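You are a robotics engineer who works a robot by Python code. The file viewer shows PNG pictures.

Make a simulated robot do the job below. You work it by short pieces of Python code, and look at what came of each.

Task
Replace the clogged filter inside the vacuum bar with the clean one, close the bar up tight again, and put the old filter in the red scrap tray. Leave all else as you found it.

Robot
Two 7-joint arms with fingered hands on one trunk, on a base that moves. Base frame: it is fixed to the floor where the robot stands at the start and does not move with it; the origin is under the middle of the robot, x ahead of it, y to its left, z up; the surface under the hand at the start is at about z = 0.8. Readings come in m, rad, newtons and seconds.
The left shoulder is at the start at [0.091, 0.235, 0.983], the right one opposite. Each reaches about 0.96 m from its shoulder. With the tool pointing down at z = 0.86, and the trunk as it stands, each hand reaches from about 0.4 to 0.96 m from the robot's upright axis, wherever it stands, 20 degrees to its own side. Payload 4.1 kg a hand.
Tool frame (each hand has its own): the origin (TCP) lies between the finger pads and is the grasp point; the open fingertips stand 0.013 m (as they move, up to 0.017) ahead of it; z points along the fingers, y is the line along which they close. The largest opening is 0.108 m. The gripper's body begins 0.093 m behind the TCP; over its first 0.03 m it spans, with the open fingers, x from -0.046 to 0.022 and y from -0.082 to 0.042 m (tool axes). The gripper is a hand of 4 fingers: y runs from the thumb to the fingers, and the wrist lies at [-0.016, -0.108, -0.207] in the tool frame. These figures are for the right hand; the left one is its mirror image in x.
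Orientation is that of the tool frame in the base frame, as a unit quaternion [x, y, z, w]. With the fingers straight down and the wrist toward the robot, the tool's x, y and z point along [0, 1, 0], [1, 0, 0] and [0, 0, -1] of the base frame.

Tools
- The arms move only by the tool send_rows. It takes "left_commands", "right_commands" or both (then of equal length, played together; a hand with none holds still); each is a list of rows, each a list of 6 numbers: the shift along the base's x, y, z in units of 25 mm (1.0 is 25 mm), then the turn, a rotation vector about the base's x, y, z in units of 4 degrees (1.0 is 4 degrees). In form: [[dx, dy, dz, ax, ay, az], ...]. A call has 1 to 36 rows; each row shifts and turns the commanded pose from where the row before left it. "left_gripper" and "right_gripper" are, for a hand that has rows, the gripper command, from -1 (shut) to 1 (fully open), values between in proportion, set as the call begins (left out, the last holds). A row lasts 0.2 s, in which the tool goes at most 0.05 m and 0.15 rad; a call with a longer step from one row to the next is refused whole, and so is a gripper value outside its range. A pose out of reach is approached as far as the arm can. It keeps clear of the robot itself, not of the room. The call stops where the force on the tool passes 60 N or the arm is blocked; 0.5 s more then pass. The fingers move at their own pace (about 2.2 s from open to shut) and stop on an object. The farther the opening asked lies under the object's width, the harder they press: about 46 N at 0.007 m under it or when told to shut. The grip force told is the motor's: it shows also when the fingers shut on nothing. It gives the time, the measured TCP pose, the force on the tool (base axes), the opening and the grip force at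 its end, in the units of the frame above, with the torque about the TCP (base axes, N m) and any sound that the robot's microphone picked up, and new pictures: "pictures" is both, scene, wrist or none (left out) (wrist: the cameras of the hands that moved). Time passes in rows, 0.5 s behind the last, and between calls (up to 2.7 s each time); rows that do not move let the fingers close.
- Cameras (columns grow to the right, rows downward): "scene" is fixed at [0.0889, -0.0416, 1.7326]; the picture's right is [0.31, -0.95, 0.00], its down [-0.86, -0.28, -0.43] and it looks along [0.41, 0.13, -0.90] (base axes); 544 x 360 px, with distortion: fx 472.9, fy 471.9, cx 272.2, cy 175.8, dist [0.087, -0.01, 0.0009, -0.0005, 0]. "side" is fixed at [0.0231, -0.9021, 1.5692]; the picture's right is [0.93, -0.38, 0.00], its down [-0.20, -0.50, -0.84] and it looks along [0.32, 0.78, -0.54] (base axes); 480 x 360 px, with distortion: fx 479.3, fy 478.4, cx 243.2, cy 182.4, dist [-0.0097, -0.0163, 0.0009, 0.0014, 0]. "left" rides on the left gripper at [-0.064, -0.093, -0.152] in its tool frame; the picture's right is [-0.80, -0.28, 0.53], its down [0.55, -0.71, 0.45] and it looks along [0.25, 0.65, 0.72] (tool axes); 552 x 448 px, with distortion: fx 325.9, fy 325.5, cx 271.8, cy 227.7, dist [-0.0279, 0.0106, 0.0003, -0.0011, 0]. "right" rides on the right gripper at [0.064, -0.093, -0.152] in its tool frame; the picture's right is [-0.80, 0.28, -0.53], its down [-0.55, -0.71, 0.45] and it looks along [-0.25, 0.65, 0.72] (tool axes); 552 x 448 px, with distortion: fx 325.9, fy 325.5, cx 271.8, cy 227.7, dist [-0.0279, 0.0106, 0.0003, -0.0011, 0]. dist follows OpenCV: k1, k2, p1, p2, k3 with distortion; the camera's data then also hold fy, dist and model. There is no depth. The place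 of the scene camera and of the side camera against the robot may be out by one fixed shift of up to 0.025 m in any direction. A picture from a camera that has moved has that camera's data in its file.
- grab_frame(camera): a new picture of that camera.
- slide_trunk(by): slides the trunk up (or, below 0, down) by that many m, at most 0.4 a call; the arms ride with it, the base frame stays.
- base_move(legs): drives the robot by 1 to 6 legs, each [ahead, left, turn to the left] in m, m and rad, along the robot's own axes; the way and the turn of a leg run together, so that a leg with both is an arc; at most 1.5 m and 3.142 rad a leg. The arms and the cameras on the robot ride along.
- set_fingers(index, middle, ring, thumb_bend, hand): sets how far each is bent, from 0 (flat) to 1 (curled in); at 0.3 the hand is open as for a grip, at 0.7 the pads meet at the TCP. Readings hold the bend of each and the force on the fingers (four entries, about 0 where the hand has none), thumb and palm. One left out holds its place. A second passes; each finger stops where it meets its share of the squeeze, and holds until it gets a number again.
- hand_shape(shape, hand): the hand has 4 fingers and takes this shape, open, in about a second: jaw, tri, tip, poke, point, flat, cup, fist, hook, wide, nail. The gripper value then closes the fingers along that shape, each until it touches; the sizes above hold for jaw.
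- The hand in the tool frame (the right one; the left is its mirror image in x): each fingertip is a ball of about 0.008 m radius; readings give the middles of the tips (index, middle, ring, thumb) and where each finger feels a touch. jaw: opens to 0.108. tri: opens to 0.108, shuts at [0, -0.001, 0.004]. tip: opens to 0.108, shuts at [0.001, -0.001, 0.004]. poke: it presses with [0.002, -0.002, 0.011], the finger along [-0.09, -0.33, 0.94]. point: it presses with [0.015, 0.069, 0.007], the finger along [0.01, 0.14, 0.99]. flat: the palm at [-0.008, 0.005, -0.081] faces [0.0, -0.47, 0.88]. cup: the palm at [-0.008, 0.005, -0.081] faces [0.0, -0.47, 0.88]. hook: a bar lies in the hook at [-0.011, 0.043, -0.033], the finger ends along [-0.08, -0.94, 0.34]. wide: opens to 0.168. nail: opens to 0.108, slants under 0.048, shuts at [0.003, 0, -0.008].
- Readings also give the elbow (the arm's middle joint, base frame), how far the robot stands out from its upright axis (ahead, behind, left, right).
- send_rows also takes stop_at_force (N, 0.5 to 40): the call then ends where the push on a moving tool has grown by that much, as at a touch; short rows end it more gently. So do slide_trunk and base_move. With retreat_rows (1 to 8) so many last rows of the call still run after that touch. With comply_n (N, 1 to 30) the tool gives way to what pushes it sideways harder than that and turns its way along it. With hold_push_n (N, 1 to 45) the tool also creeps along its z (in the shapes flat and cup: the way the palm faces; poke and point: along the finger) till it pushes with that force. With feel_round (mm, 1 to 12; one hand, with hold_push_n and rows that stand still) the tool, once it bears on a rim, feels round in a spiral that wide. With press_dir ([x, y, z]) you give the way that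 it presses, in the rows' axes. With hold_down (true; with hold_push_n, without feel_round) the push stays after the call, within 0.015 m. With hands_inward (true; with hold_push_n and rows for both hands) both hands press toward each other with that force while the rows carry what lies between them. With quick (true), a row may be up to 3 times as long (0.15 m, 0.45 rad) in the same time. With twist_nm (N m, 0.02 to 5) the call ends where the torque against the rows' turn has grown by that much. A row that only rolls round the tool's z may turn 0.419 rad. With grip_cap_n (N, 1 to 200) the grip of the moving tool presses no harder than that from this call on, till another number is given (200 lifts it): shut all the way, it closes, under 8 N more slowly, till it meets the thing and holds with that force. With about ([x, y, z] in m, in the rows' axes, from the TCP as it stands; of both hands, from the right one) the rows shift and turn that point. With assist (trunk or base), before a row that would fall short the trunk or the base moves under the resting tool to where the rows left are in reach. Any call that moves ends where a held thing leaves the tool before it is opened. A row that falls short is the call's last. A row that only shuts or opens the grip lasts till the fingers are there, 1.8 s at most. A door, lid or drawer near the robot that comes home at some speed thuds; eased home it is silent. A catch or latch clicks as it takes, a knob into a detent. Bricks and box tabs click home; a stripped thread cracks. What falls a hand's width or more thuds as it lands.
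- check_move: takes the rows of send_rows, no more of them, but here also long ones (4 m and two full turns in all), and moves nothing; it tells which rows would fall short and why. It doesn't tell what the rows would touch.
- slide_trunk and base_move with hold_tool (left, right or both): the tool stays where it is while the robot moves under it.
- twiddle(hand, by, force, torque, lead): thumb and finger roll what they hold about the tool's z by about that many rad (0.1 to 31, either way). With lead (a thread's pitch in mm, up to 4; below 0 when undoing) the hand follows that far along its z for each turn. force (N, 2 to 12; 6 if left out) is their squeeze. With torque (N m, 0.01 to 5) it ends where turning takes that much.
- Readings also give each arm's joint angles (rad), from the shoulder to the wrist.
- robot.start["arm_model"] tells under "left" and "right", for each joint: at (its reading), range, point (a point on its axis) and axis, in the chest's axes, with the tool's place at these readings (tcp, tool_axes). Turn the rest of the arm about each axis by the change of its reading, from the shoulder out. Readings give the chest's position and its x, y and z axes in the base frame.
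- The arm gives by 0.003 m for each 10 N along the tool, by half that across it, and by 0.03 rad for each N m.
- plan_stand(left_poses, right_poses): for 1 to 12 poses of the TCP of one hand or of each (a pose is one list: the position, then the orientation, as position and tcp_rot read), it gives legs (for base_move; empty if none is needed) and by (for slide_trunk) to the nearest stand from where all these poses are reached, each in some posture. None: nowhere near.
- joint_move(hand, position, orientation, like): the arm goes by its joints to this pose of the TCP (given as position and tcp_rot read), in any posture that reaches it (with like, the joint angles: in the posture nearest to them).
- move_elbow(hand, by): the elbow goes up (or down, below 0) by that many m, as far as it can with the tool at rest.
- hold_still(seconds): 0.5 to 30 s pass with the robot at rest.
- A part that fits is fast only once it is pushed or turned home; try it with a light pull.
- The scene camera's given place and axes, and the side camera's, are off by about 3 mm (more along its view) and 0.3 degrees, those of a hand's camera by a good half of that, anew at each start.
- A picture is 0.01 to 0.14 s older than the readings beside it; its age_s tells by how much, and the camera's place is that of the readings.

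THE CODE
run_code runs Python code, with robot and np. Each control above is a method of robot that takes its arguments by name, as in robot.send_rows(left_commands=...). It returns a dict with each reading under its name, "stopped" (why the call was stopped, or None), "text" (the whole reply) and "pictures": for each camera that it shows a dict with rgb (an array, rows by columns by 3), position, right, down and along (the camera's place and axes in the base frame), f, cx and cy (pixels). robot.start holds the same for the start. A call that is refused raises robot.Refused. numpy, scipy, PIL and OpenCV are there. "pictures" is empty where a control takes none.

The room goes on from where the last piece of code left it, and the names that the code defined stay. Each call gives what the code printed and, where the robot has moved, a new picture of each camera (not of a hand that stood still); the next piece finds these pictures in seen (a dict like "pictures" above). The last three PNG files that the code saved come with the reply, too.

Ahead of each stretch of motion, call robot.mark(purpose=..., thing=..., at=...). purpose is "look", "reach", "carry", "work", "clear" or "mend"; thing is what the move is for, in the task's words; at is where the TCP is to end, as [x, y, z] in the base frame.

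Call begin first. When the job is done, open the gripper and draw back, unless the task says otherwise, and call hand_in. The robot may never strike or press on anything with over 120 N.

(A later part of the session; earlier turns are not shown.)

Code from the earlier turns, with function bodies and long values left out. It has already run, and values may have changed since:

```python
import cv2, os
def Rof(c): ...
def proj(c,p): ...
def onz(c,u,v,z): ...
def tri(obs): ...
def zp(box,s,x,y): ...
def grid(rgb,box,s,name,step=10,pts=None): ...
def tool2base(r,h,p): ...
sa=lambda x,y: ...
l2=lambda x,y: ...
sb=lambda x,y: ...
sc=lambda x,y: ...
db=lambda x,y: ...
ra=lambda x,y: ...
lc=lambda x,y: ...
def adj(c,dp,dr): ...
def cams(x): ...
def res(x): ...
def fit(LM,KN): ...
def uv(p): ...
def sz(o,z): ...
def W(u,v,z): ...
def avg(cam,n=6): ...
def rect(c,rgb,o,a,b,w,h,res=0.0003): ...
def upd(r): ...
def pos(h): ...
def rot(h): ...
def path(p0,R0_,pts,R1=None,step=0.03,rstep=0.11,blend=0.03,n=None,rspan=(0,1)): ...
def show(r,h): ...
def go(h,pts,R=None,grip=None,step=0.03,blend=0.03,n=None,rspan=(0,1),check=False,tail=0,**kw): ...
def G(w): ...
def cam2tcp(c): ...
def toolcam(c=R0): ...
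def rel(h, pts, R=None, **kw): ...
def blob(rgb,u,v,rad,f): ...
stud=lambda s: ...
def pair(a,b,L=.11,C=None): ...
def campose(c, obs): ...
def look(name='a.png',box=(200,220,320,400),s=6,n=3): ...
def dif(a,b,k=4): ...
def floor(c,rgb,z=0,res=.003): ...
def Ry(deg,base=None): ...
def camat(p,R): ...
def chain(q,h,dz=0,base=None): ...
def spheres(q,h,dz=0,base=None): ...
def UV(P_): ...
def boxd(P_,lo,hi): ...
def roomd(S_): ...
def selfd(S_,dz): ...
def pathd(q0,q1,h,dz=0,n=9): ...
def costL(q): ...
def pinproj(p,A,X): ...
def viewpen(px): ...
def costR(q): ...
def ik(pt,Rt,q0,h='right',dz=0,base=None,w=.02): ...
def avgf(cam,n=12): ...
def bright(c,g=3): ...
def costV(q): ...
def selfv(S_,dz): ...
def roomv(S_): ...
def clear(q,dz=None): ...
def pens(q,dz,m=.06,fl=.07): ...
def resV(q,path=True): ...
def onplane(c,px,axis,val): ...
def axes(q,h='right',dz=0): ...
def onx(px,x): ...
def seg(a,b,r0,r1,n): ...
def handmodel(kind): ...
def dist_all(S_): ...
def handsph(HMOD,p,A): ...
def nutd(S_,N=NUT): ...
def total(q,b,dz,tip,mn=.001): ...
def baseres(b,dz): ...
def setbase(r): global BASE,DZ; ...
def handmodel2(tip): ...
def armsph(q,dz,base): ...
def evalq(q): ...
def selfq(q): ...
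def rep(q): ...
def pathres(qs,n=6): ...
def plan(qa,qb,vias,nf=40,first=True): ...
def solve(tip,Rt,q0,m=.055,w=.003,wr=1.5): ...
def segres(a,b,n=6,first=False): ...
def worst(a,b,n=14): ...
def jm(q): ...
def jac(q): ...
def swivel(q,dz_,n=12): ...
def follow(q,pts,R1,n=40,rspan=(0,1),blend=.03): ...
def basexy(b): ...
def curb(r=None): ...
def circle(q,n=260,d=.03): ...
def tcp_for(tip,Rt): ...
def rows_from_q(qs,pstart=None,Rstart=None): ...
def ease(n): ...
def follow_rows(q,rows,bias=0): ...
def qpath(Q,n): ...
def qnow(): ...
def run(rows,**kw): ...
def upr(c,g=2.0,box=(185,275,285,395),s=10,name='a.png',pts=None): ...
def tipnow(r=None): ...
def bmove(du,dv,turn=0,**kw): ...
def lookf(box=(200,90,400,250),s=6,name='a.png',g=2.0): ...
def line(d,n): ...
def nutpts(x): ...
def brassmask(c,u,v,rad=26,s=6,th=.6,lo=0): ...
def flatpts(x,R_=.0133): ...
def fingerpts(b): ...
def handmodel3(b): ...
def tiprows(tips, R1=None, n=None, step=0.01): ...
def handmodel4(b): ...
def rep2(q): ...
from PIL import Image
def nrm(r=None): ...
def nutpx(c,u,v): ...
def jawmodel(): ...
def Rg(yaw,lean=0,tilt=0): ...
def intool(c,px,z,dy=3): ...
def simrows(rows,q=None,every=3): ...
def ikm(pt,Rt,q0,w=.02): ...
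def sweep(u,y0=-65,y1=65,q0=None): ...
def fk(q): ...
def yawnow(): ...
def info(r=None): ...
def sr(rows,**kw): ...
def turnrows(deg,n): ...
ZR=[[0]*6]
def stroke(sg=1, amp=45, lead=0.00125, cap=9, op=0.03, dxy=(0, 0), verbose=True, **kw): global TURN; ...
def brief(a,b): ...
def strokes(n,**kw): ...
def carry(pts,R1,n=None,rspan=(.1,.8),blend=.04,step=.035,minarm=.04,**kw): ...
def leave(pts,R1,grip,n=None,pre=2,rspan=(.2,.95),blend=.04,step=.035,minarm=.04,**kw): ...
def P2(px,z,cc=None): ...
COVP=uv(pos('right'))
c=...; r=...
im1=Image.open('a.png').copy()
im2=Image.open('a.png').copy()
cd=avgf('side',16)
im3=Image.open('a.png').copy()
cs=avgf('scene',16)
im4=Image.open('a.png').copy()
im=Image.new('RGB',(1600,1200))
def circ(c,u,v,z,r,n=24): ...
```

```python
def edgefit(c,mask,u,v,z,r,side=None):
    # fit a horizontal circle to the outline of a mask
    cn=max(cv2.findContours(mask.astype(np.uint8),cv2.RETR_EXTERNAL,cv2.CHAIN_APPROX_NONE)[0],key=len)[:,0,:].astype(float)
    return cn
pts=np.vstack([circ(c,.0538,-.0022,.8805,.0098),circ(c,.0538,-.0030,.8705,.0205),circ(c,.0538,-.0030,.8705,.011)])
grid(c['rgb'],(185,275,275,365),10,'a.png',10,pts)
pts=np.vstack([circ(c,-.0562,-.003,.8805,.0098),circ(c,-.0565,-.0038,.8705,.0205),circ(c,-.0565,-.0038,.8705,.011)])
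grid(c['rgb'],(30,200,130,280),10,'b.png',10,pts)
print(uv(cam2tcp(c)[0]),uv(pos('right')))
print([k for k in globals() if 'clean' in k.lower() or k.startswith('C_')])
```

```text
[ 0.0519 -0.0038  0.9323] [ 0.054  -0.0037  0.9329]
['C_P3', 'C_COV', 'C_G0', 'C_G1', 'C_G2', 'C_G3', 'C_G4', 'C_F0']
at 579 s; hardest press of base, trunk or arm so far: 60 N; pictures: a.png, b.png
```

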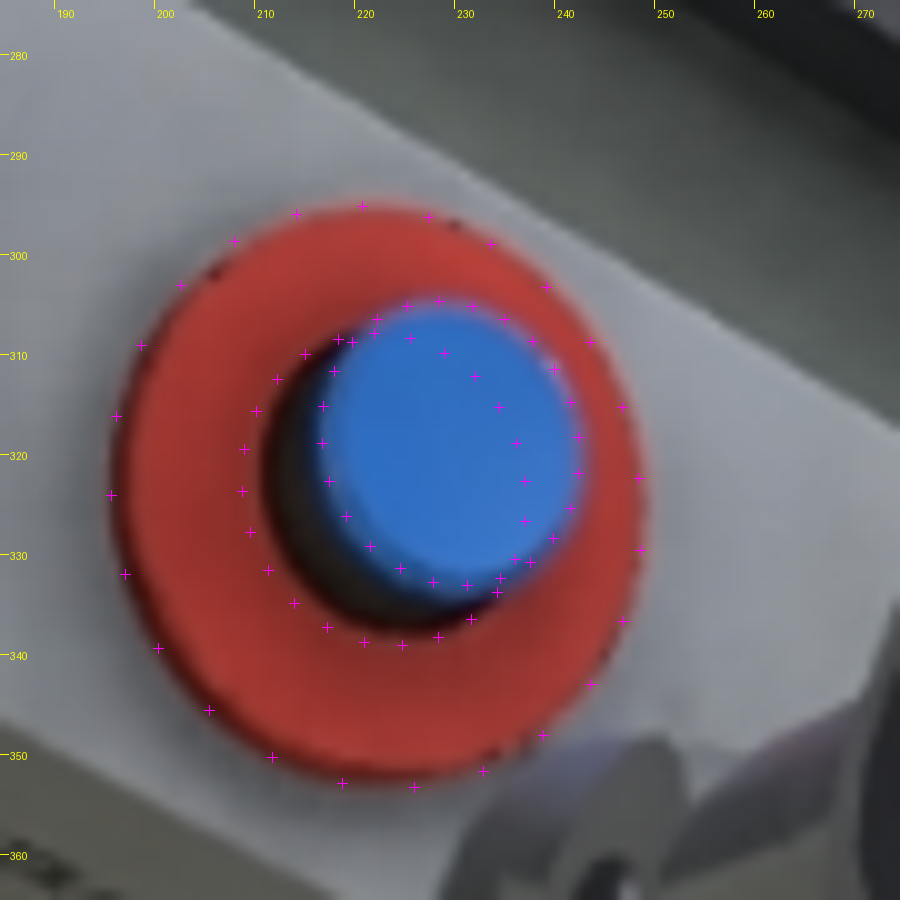

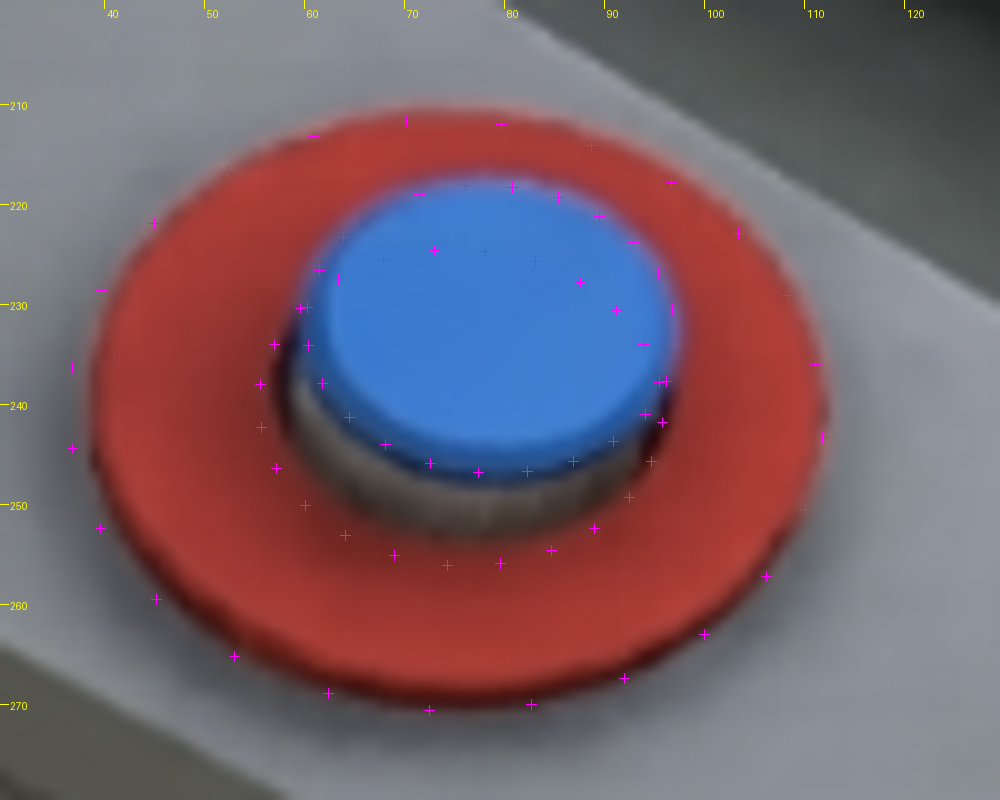

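```python
t,P_,cp=intool(c,(229.8,318.3),.8815);print(t,P_,cp)
r=upd(robot.hand_shape(shape='nail',hand='right'));info(r)
d=rot('right').apply([t[0]-.002,t[1],0])+[0,0,-.036]
r=sr(path(pos('right'),rot('right'),[pos('right')+d],None,n=7)+ZR*2,right_gripper=G(.031))
print(r['right_fingertips'],r['right_bend'])
c=avgf('right',2);c=avgf('right',10);C_F1=c
grid(c['rgb'],(190,230,330,370),7,'a.png',10)
```

```text
[-0.0014  0.0012  0.0508] [ 0.0533 -0.0025  0.8815] [ 0.0519 -0.0038  0.9323]
t 580.3 uv [ 0.0538 -0.0036  0.9331] yaw 0.0 F [-0.3, -0.3, -0.1] Tz [0.01, -0.04, -0.01] open 0.103 ff [0.0, 0.0, 0.1, 0.1, 0.1] stop 
     tips [[0.0015, 0.0566, 0.0049], [-0.0104, -0.0036, -0.0461]] [-0.0074, -0.0599, 0.0019] touch None
t 582.4 uv [ 0.0578 -0.0016  0.8968] yaw 0.0 F [-0.5, 0.8, -0.2] Tz [-0.01, -0.03, 0.0] open 0.0309 ff [0.1, 0.1, 0.0, 0.0, 0.0] stop 
     tips [[0.0007, 0.0228, -0.0075], [-0.0092, -0.0033, -0.0512]] [-0.0004, -0.0246, -0.0092] touch None
[[0.0007, 0.0228, -0.0075], [-0.0092, -0.0033, -0.0512], [-0.0267, -0.0082, -0.0598], [-0.0004, -0.0246, -0.0092]] [0.66, 0.93, 0.95, 0.29]
at 582 s; hardest press of base, trunk or arm so far: 60 N; pictures: scene, right, side, a.png
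```

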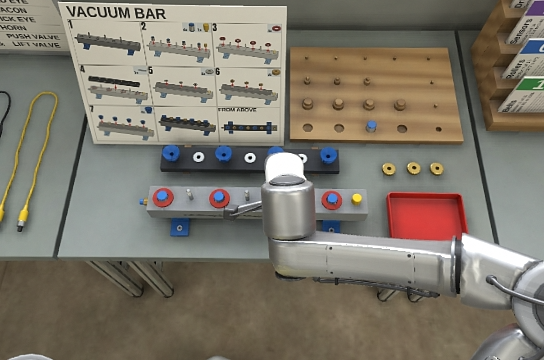

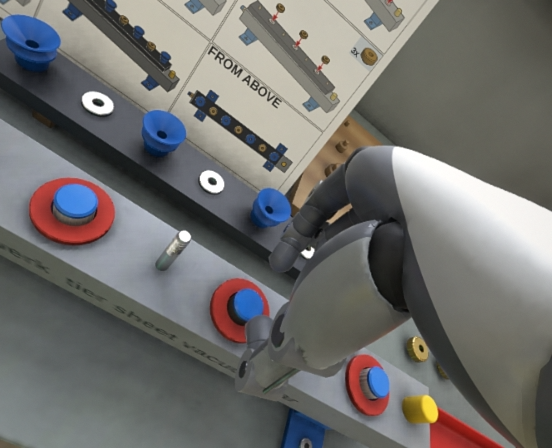

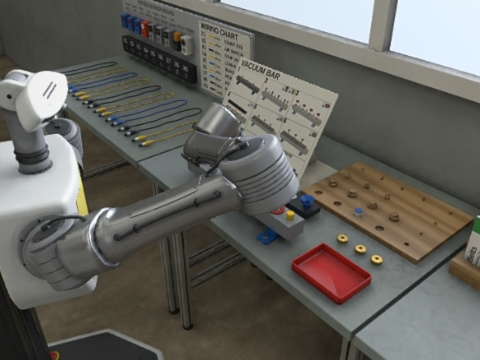

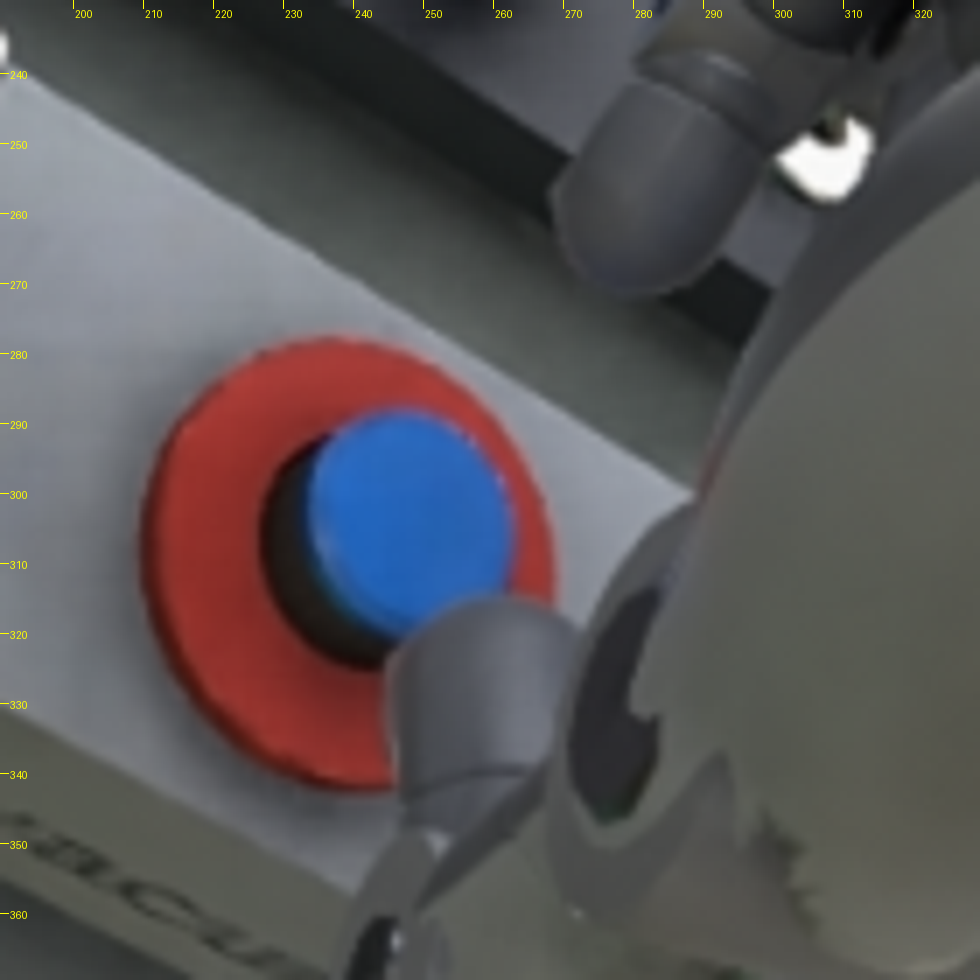

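```python
t,P_,cp=intool(c,(248.3,303.7),.8815);print(t,P_,cp)
t2=intool(c,(239,310),.8708);print(t2)
d=rot('right').apply([t[0]-.001,t[1]+.0007,0])+[0,0,-.012]
r=sr(path(pos('right'),rot('right'),[pos('right')+d],None,n=3))
r=sr(line((0,0,-.014),10),stop_at_force=1.8)
c=avgf('right',2);c=avgf('right',10);C_F2=c
grid(c['rgb'],(200,230,330,360),7,'a.png',10)
```

```text
[ 0.0027 -0.0011  0.0157] [ 0.0547 -0.0008  0.8815] [0.0573 0.0003 0.8973]
(array([ 0.003 , -0.0023,  0.0264]), array([ 0.0545, -0.002 ,  0.8708]), array([0.0573, 0.0003, 0.8973]))
t 583.5 uv [ 0.0565 -0.0022  0.886 ] yaw 0.0 F [-0.1, -0.3, -0.4] Tz [-0.02, 0.04, 0.0] open 0.0309 ff [0.0, 0.1, 0.0, 0.1, 0.1] stop 
     tips [[0.0007, 0.0228, -0.0075], [-0.0092, -0.0033, -0.0512]] [-0.0004, -0.0246, -0.0092] touch None
t 585.9 uv [ 0.0556 -0.001   0.8751] yaw 0.0 F [0.4, -0.1, 0.1] Tz [-0.04, -0.01, -0.01] open 0.0309 ff [0.0, 0.0, 0.0, 0.0, 0.3] stop stopped in row 10 (right hand): the force on the tool changed by as mu
     tips [[0.0007, 0.0228, -0.0075], [-0.0092, -0.0033, -0.0512]] [-0.0004, -0.0246, -0.0092] touch [None, None, None, [0.003, -0.02, 0.0012]]
at 586 s; hardest press of base, trunk or arm so far: 60 N; pictures: scene, right, side, a.png
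```

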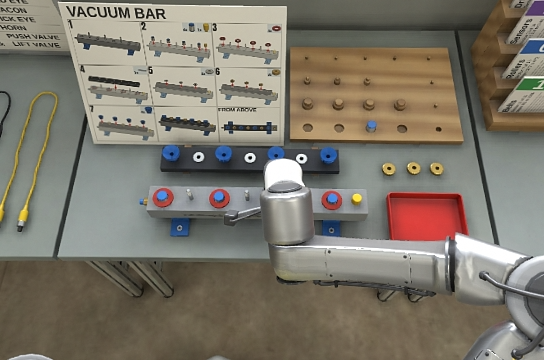

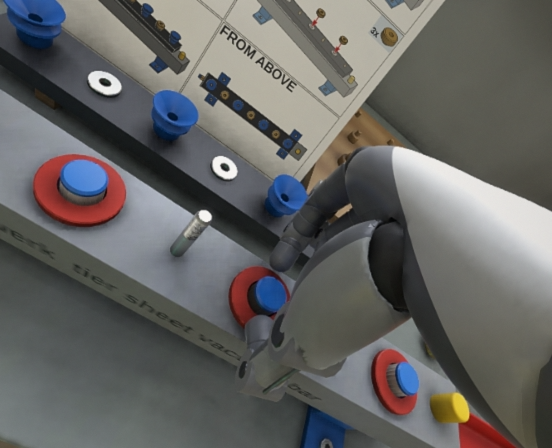

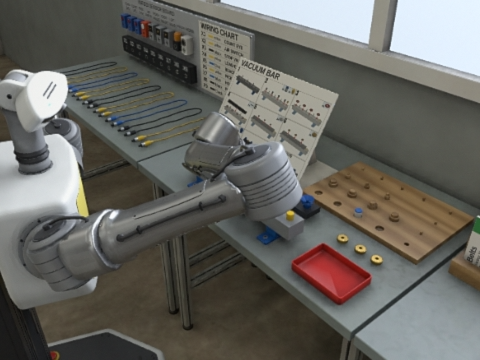

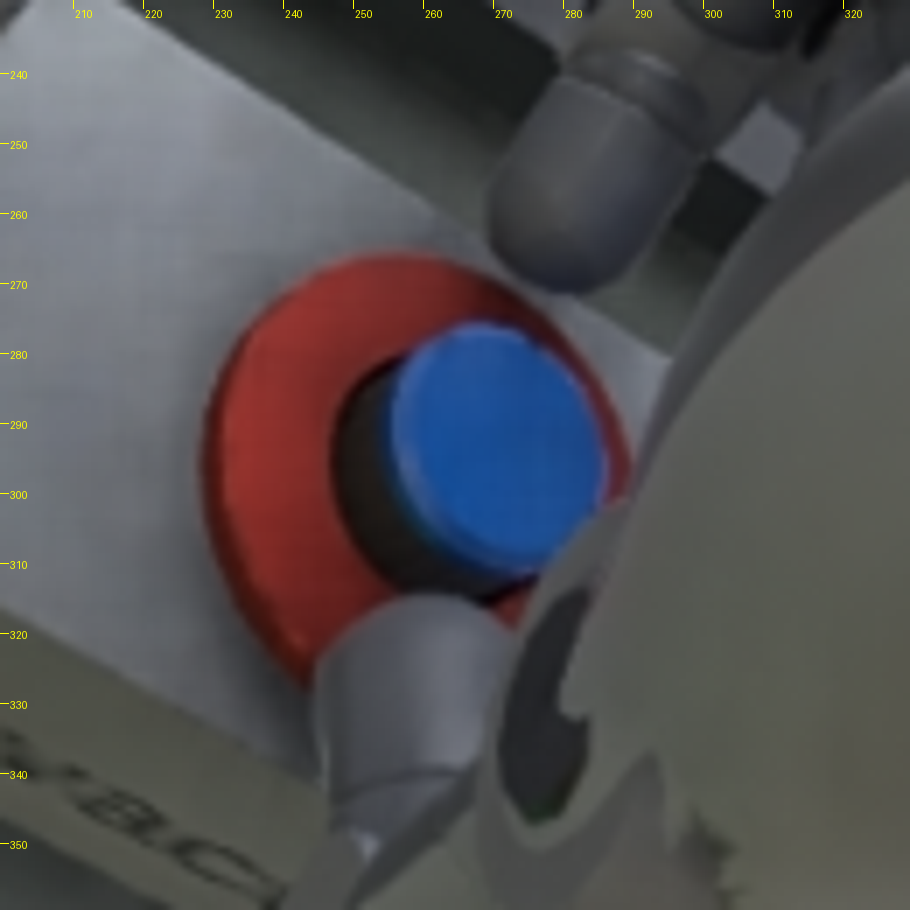

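```python
print(intool(c,(271,292.5),.8815))
robot.mark(purpose='work',thing='pull out the clogged filter',at=list(pos('right')+[0,0,.04]))
r=sr(ZR*5,right_gripper=-1,grip_cap_n=8)
print(r.get('right_mean force'),r['right_fingertips'])
c=avgf('right',2);c=avgf('right',10);C_F3=c
grid(c['rgb'],(215,245,315,345),9,'a.png',10)
```

```text
(array([ 0.0009, -0.0005, -0.007 ]), array([ 0.0533, -0.0007,  0.8815]), array([ 0.0541, -0.0002,  0.8745]))
t 587.8 uv [ 0.0556 -0.0009  0.8755] yaw 0.0 F [-0.3, -0.2, 2.3] Tz [0.0, 0.02, -0.01] open 0.0167 ff [6.5, 0.1, 0.0, 0.0, 6.2] stop 
     tips [[0.0024, 0.0143, -0.0083], [-0.0086, -0.0033, -0.0622]] [0.0012, -0.0174, -0.0087] touch [[0.0024, 0.009, -0.0069], None, None, [0.0012, -0.011, -0.0065]]
[0.15, 0.14, 0.77] [[0.0024, 0.0143, -0.0083], [-0.0086, -0.0033, -0.0622], [-0.0268, -0.0051, -0.0697], [0.0012, -0.0174, -0.0087]]
at 588 s; hardest press of base, trunk or arm so far: 60 N; pictures: scene, right, side, a.png
```

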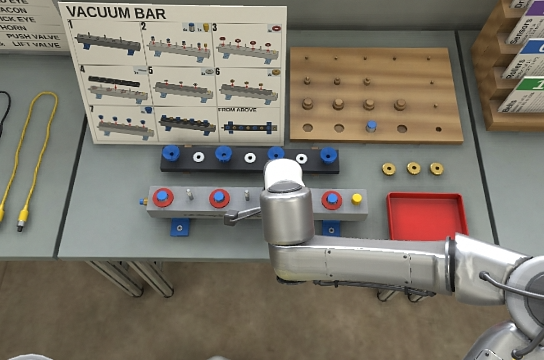

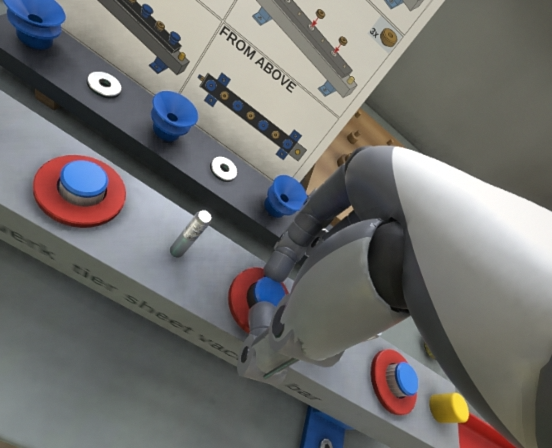

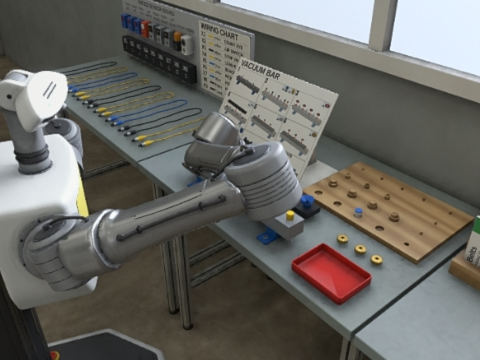

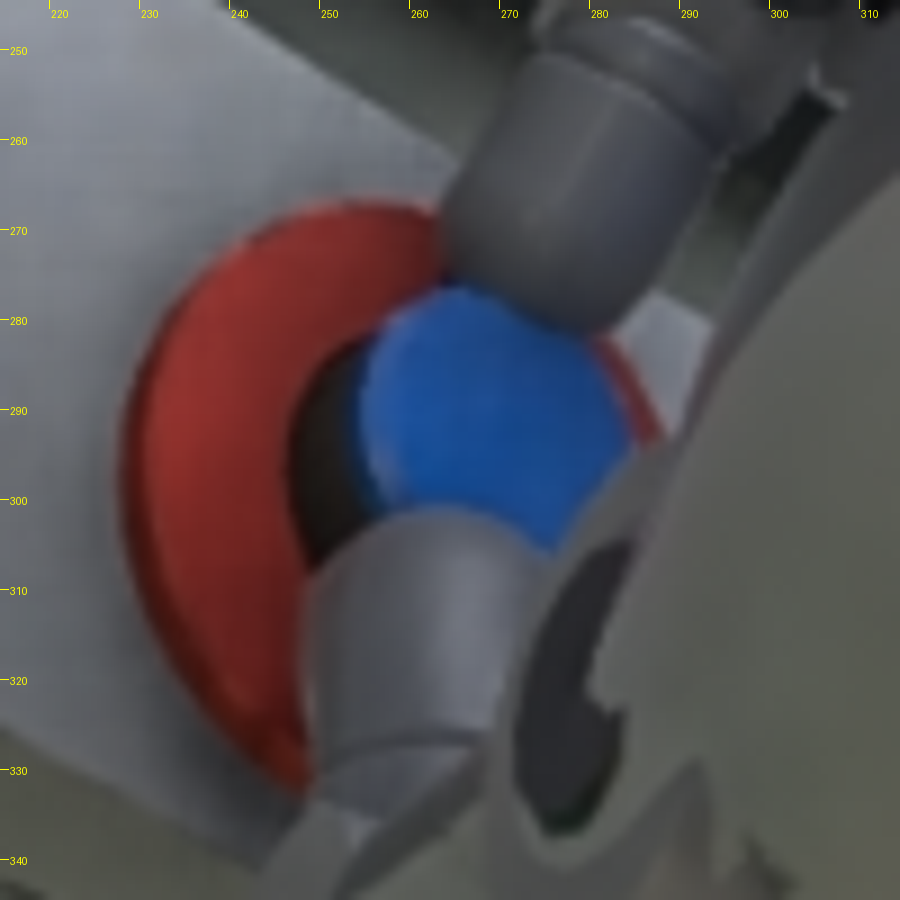

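```python
r=sr(line((0,0,.012),8)+ZR*3,stop_at_force=5)
print(r.get('right_mean force'),r['right_fingertips'])
c=avgf('right',2);c=avgf('right',10);C_F4=c
grid(c['rgb'],(215,245,315,345),9,'a.png',10)
```

```text
t 590.2 uv [ 0.0554 -0.0034  0.8873] yaw 0.0 F [0.0, -0.1, -0.6] Tz [-0.02, 0.02, 0.02] open 0.0154 ff [5.7, 0.0, 0.1, 0.0, 5.6] stop 
     tips [[0.0028, 0.0129, -0.0078], [-0.0095, -0.0022, -0.0634]] [0.0011, -0.0156, -0.009] touch [[0.0009, 0.0095, -0.0012], None, None, [-0.0004, -0.0105, -0.0023]]
[0.1, -0.17, 0.03] [[0.0028, 0.0129, -0.0078], [-0.0095, -0.0022, -0.0634], [-0.027, -0.0032, -0.071], [0.0011, -0.0156, -0.009]]
at 590 s; hardest press of base, trunk or arm so far: 60 N; pictures: scene, right, side, a.png
```

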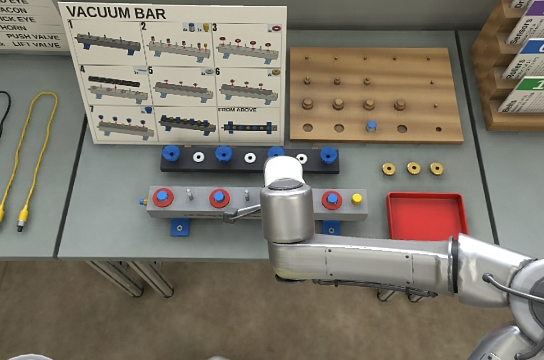

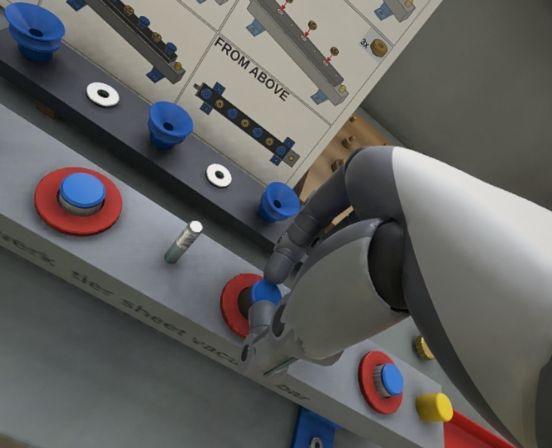

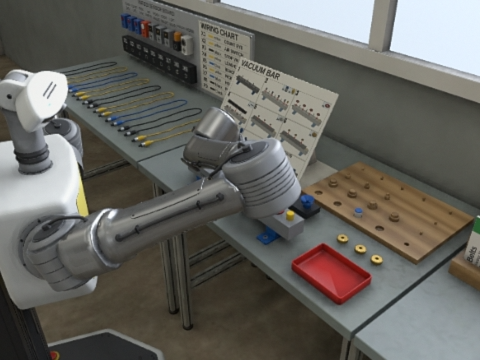

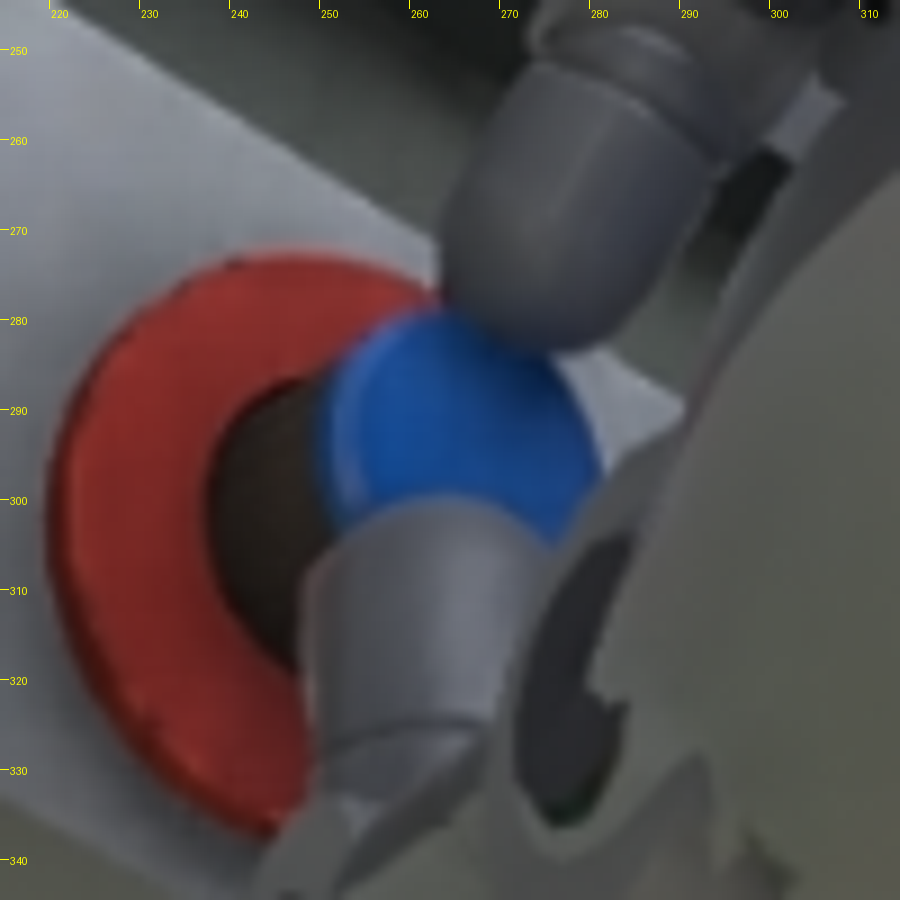

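```python
def bluec(c,box=(235,260,300,325)):
    a=c['rgb'].astype(float)[box[1]:box[3],box[0]:box[2]];m=np.clip((a[...,2]-a[...,0]-30)/30,0,1)
    y,x=np.mgrid[box[1]:box[3],box[0]:box[2]];return round((m*x).sum()/m.sum()+.5,2),round((m*y).sum()/m.sum()+.5,2),round(m.sum(),1)
print(bluec(C_F3),bluec(C_F4))
r=upd(robot.hold_still(seconds=2));info(r)
c=avgf('right',10);C_F5=c;print(bluec(c))
grid(bright(c,1.5),(235,265,295,325),15,'a.png',5)
```

```text
(np.float64(268.99), np.float64(291.56), np.float64(636.9)) (np.float64(265.62), np.float64(292.78), np.float64(560.8))
t 592.2 uv [ 0.0554 -0.0035  0.8873] yaw 0.0 F [0.3, -0.2, 0.1] Tz [0.03, 0.0, -0.02] open 0.0154 ff [5.8, 0.1, 0.1, 0.0, 5.7] stop 
     tips [[0.0028, 0.0129, -0.0078], [-0.0095, -0.0022, -0.0634]] [0.0011, -0.0156, -0.009] touch [[0.0012, 0.0083, -0.0021], None, None, [0.0003, -0.0106, -0.0015]]
(np.float64(265.58), np.float64(292.79), np.float64(562.8))
at 592 s; hardest press of base, trunk or arm so far: 60 N; pictures: scene, side, a.png
```

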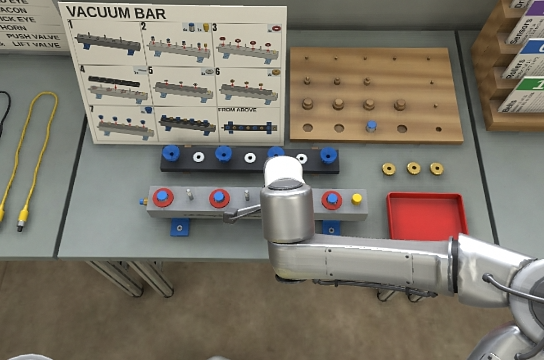

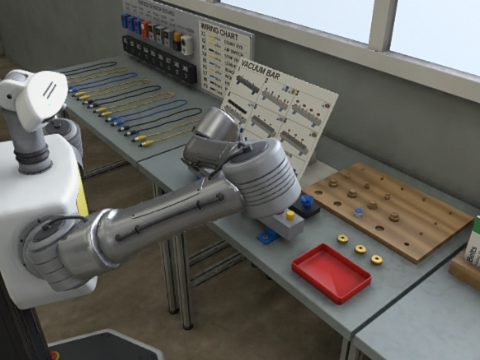

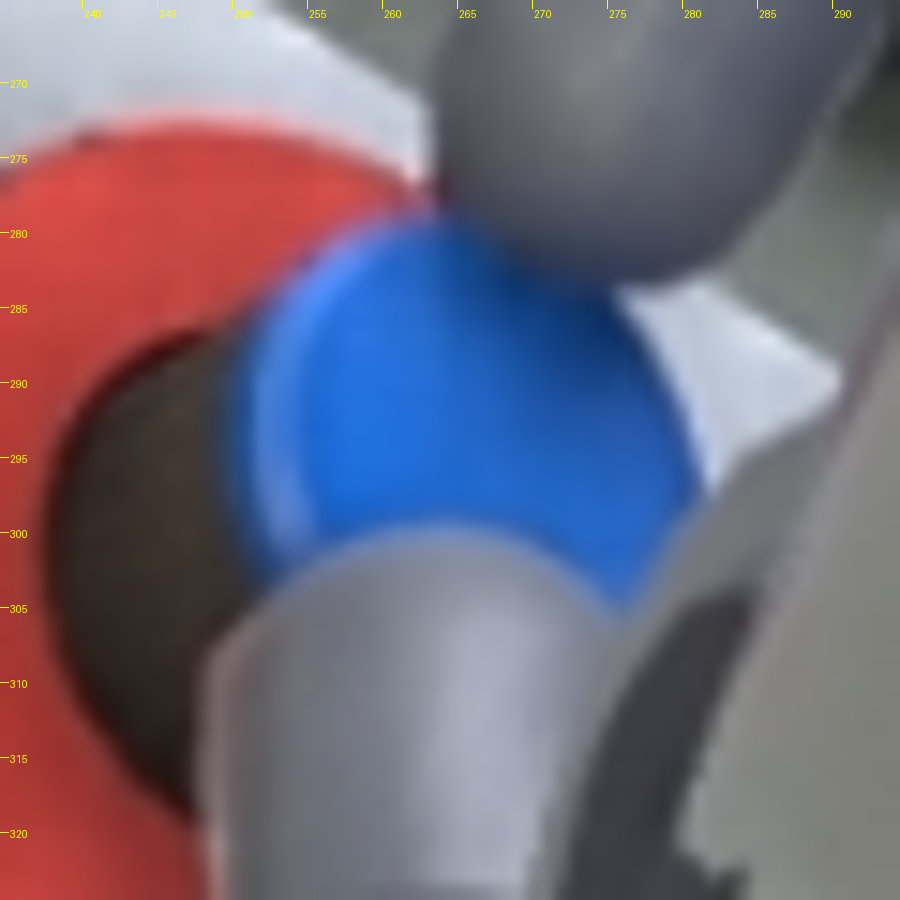

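```python
r=sr(line((0,0,.014),7)+ZR*2,stop_at_force=3)
c=avgf('right',2);c=avgf('right',10);C_F6=c;print(bluec(c))
grid(bright(c,1.2),(200,245,310,355),8,'a.png',10)
cd=avgf('side',6);grid(cd['rgb'],(220,160,300,230),12,'b.png',20)
```

```text
t 594.3 uv [ 0.0566 -0.0029  0.9029] yaw 0.0 F [0.4, -0.4, -0.4] Tz [0.01, -0.02, -0.02] open 0.0154 ff [5.8, 0.0, 0.1, 0.0, 5.7] stop 
     tips [[0.0028, 0.0129, -0.0078], [-0.0095, -0.0022, -0.0634]] [0.0011, -0.0156, -0.009] touch [[0.001, 0.0086, -0.0029], None, None, [-0.0005, -0.0101, -0.0017]]
(np.float64(265.21), np.float64(292.8), np.float64(577.4))
at 594 s; hardest press of base, trunk or arm so far: 60 N; pictures: scene, right, side, a.png, b.png
```

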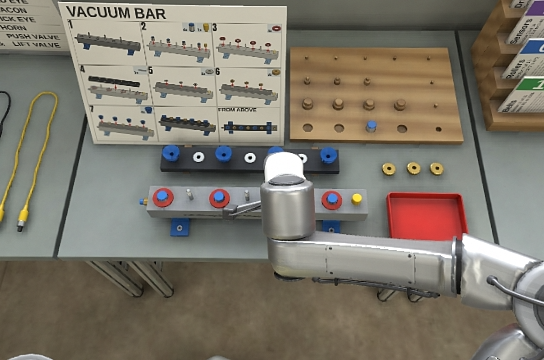

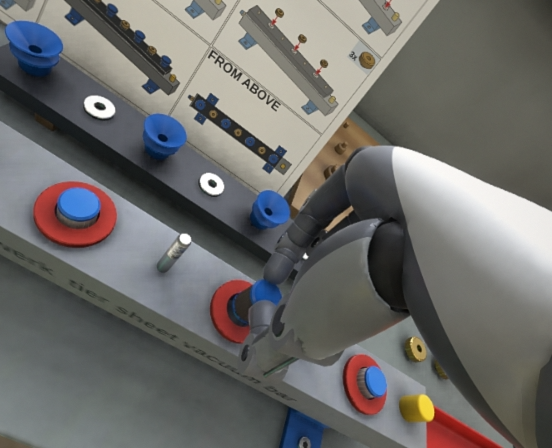

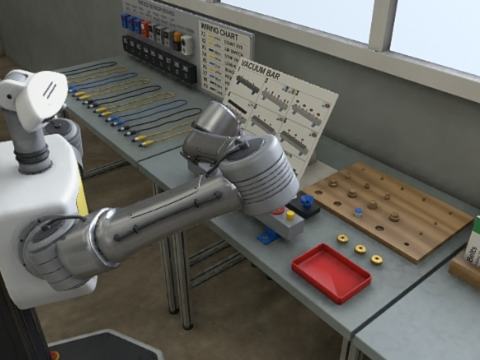

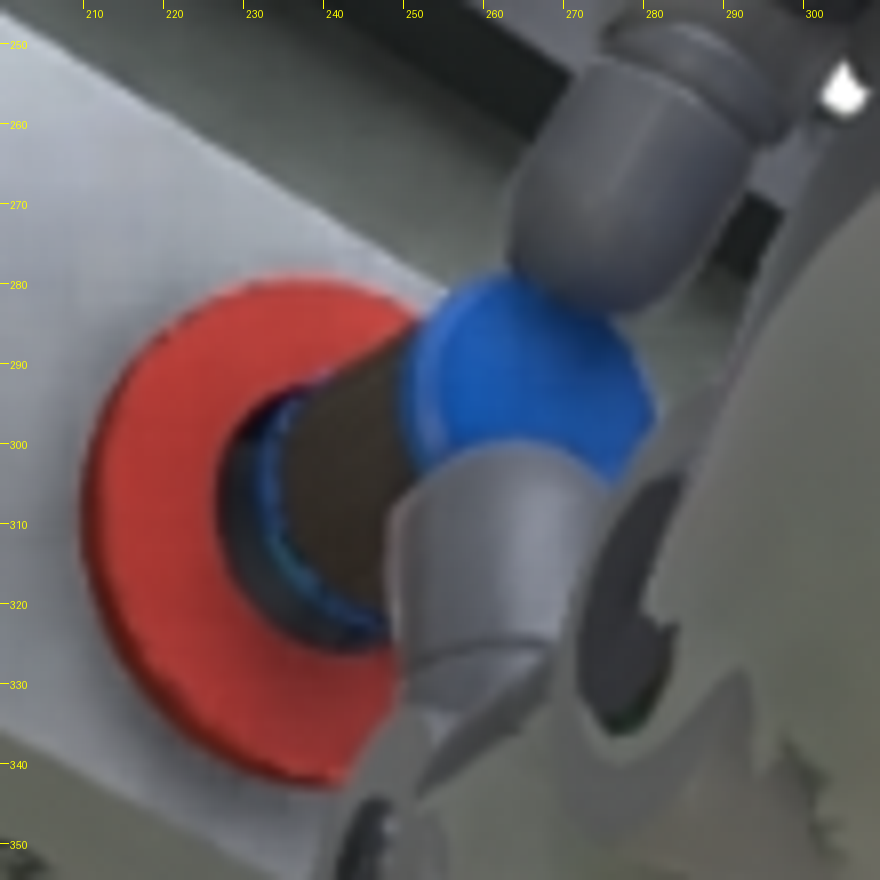

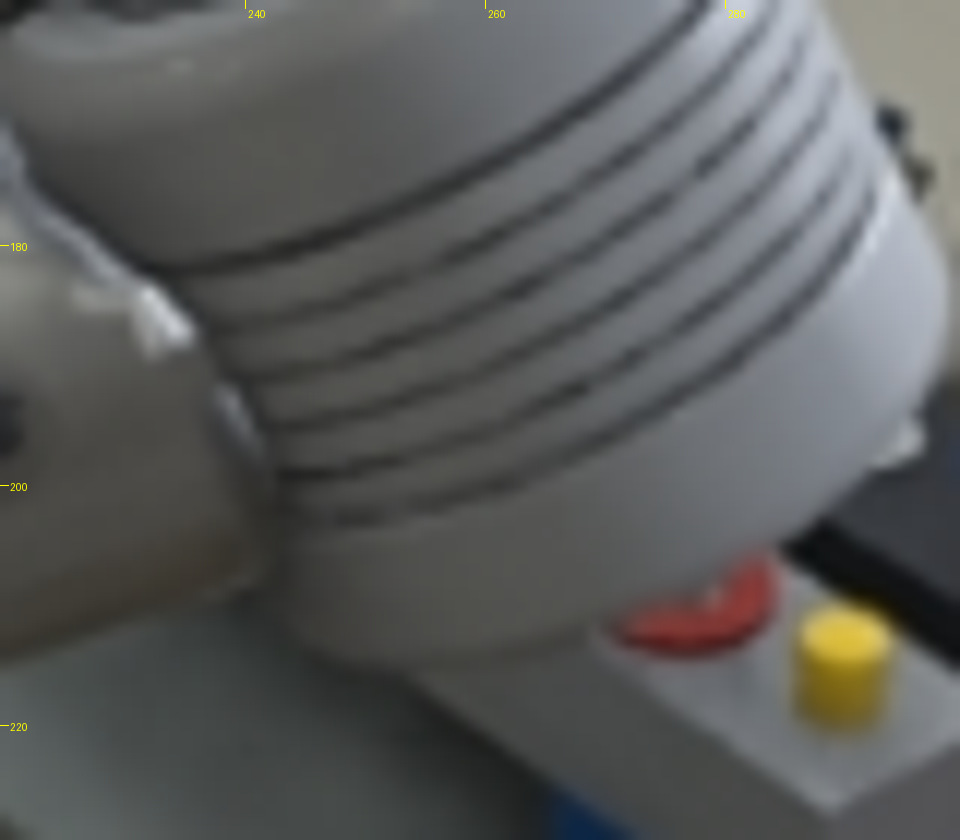

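```python
robot.mark(purpose='carry',thing='old filter to the red scrap tray',at=list(W(.36,-.008,.829)))
r=carry([(.057,0,.93),(.085,.045,.938),(.27,.04,.925),(.36,-.008,.885),(.36,-.008,.838)],None,n=22,blend=.03)
c=avgf('right',2);c=avgf('right',10);print(bluec(c))
grid(bright(c,1.2),(200,245,310,355),8,'a.png',10)
```

```text
t 599.5 uv [ 0.3588 -0.007   0.835 ] yaw 0.0 F [0.0, -0.3, 0.9] Tz [0.0, -0.02, -0.02] open 0.0119 ff [3.3, 0.1, 0.1, 0.0, 2.9] stop 
     tips [[0.0028, 0.0129, -0.0078], [-0.0091, -0.0031, -0.0592]] [0.0012, -0.0156, -0.0075] touch [[0.0014, 0.0089, -0.0005], None, None, [0.0014, -0.0102, -0.0005]]
     elbow [ 0.52 -0.42  1.1 ] [ 1.64  1.39 -1.66  2.15  1.18 -0.83  0.98]
(np.float64(263.77), np.float64(293.34), np.float64(500.7))
at 600 s; hardest press of base, trunk or arm so far: 60 N; pictures: scene, right, side, a.png
```

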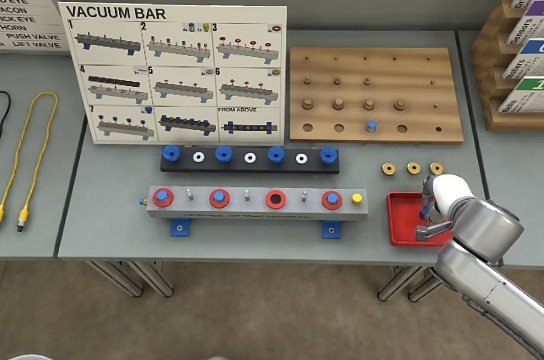

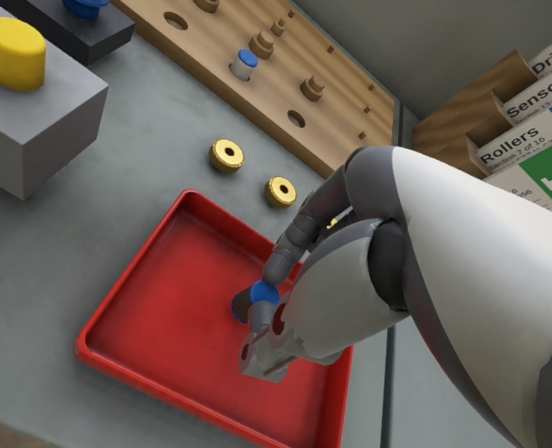

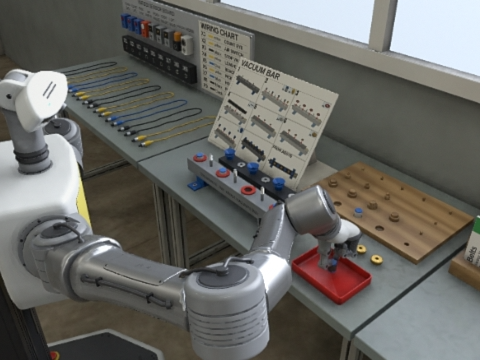

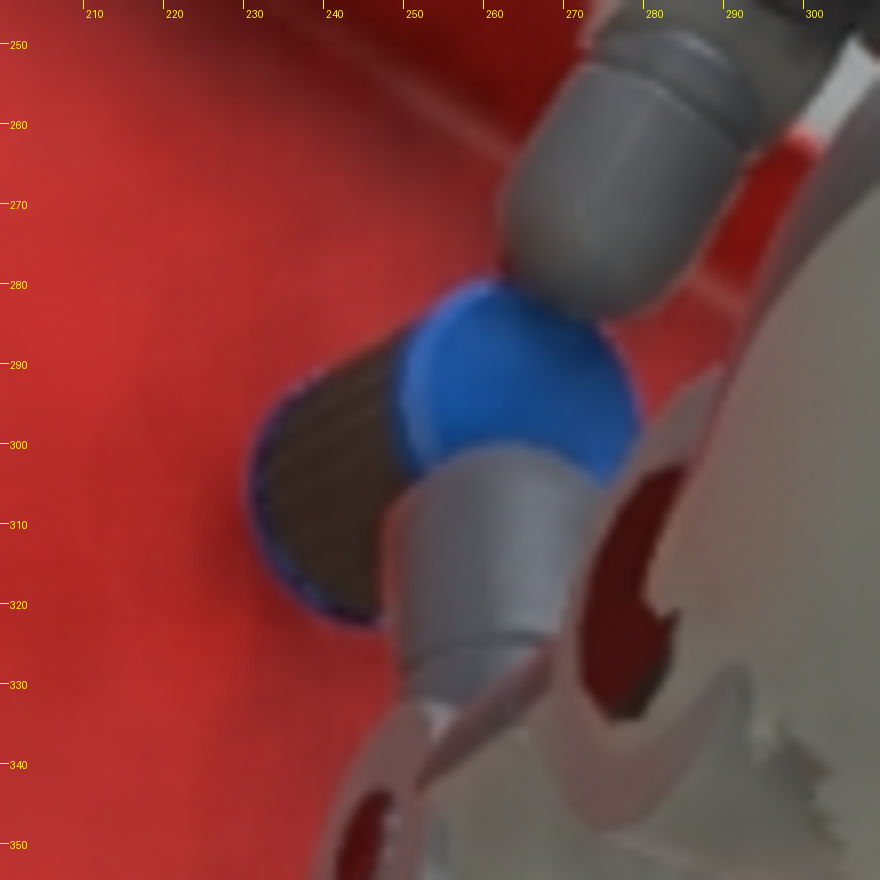

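```python
r=sr(line((0,0,-.006),4),stop_at_force=1.8)
robot.mark(purpose='clear',thing='old filter in the red scrap tray',at=list(pos('right')+[0,0,.05]))
r=sr(ZR*3+line((0,0,.012),2)+line((0,0,.036),3),right_gripper=G(.032))
c=avgf('right',2);c=avgf('right',10);C_T=c
grid(c['rgb'],(170,260,290,380),7,'a.png',10)
```

```text
t 600.6 uv [ 0.3596 -0.0079  0.8293] yaw 0.0 F [-0.1, 0.9, 0.3] Tz [0.03, -0.02, 0.0] open 0.0119 ff [3.2, 0.0, 0.0, 0.1, 3.0] stop 
     tips [[0.0028, 0.0129, -0.0078], [-0.0091, -0.0031, -0.0592]] [0.0012, -0.0156, -0.0075] touch [[0.0011, 0.0096, -0.0012], None, None, [0.0012, -0.0108, 0.0]]
t 603.5 uv [ 0.36   -0.0086  0.8802] yaw 0.0 F [0.1, -0.7, 0.0] Tz [0.01, 0.03, 0.01] open 0.0331 ff [0.1, 0.0, 0.0, 0.0, 0.0] stop 
     tips [[0.0006, 0.0245, -0.0082], [-0.0083, -0.0039, -0.0512]] [0.0004, -0.0257, -0.0089] touch None
at 604 s; hardest press of base, trunk or arm so far: 60 N; pictures: scene, right, side, a.png
```

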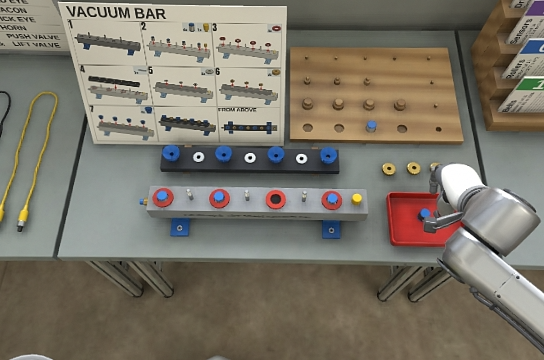

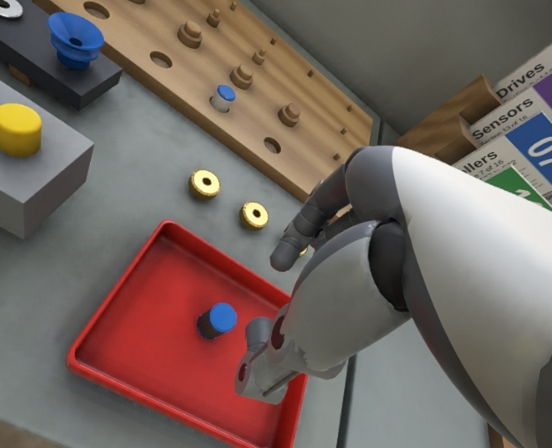

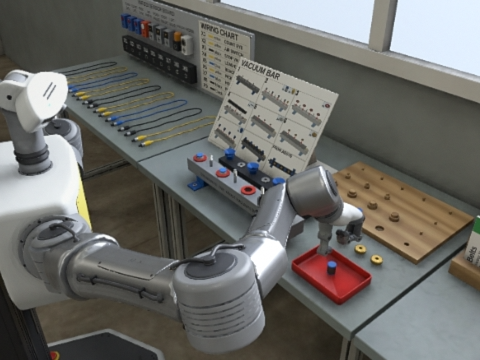

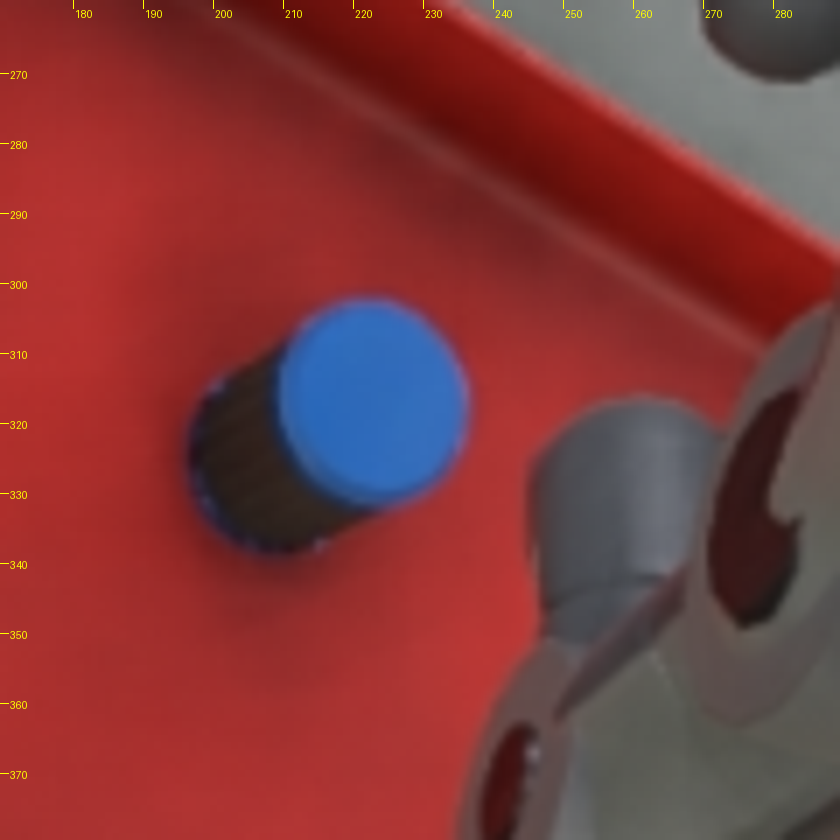

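```python
robot.mark(purpose='reach',thing='clean filter',at=list(W(.262,.191,.84)))
r=carry([(.33,.08,.895),(.262,.191,.885)],None,n=9)
r=upd(robot.hand_shape(shape='tri',hand='right'));info(r)
c=avgf('right',2);c=avgf('right',10);C_N0=c
grid(c['rgb'],(180,270,280,370),9,'a.png',10)
grid(C_T['rgb'],(200,75,250,125),16,'b.png',5)
```

```text
t 606.5 uv [0.263  0.1918 0.8838] yaw 0.0 F [0.0, -0.2, 0.4] Tz [-0.02, 0.0, -0.03] open 0.0331 ff [0.0, 0.1, 0.0, 0.0, 0.0] stop 
     tips [[0.0006, 0.0245, -0.0082], [-0.0083, -0.0039, -0.0512]] [0.0004, -0.0257, -0.0089] touch None
     elbow [ 0.4  -0.24  1.11] [ 1.77  0.83 -1.61  1.51  1.44 -0.9   0.83]
t 607.4 uv [0.2636 0.192  0.8838] yaw 0.0 F [0.1, -0.2, 0.8] Tz [0.0, -0.02, 0.02] open 0.1022 ff [0.0, 0.0, 0.1, 0.1, 0.0] stop 
     tips [[0.007, 0.06, 0.0036], [-0.0099, 0.0582, 0.0033]] [-0.0073, -0.0607, 0.002] touch None
at 607 s; hardest press of base, trunk or arm so far: 60 N; pictures: scene, right, side, a.png, b.png
```

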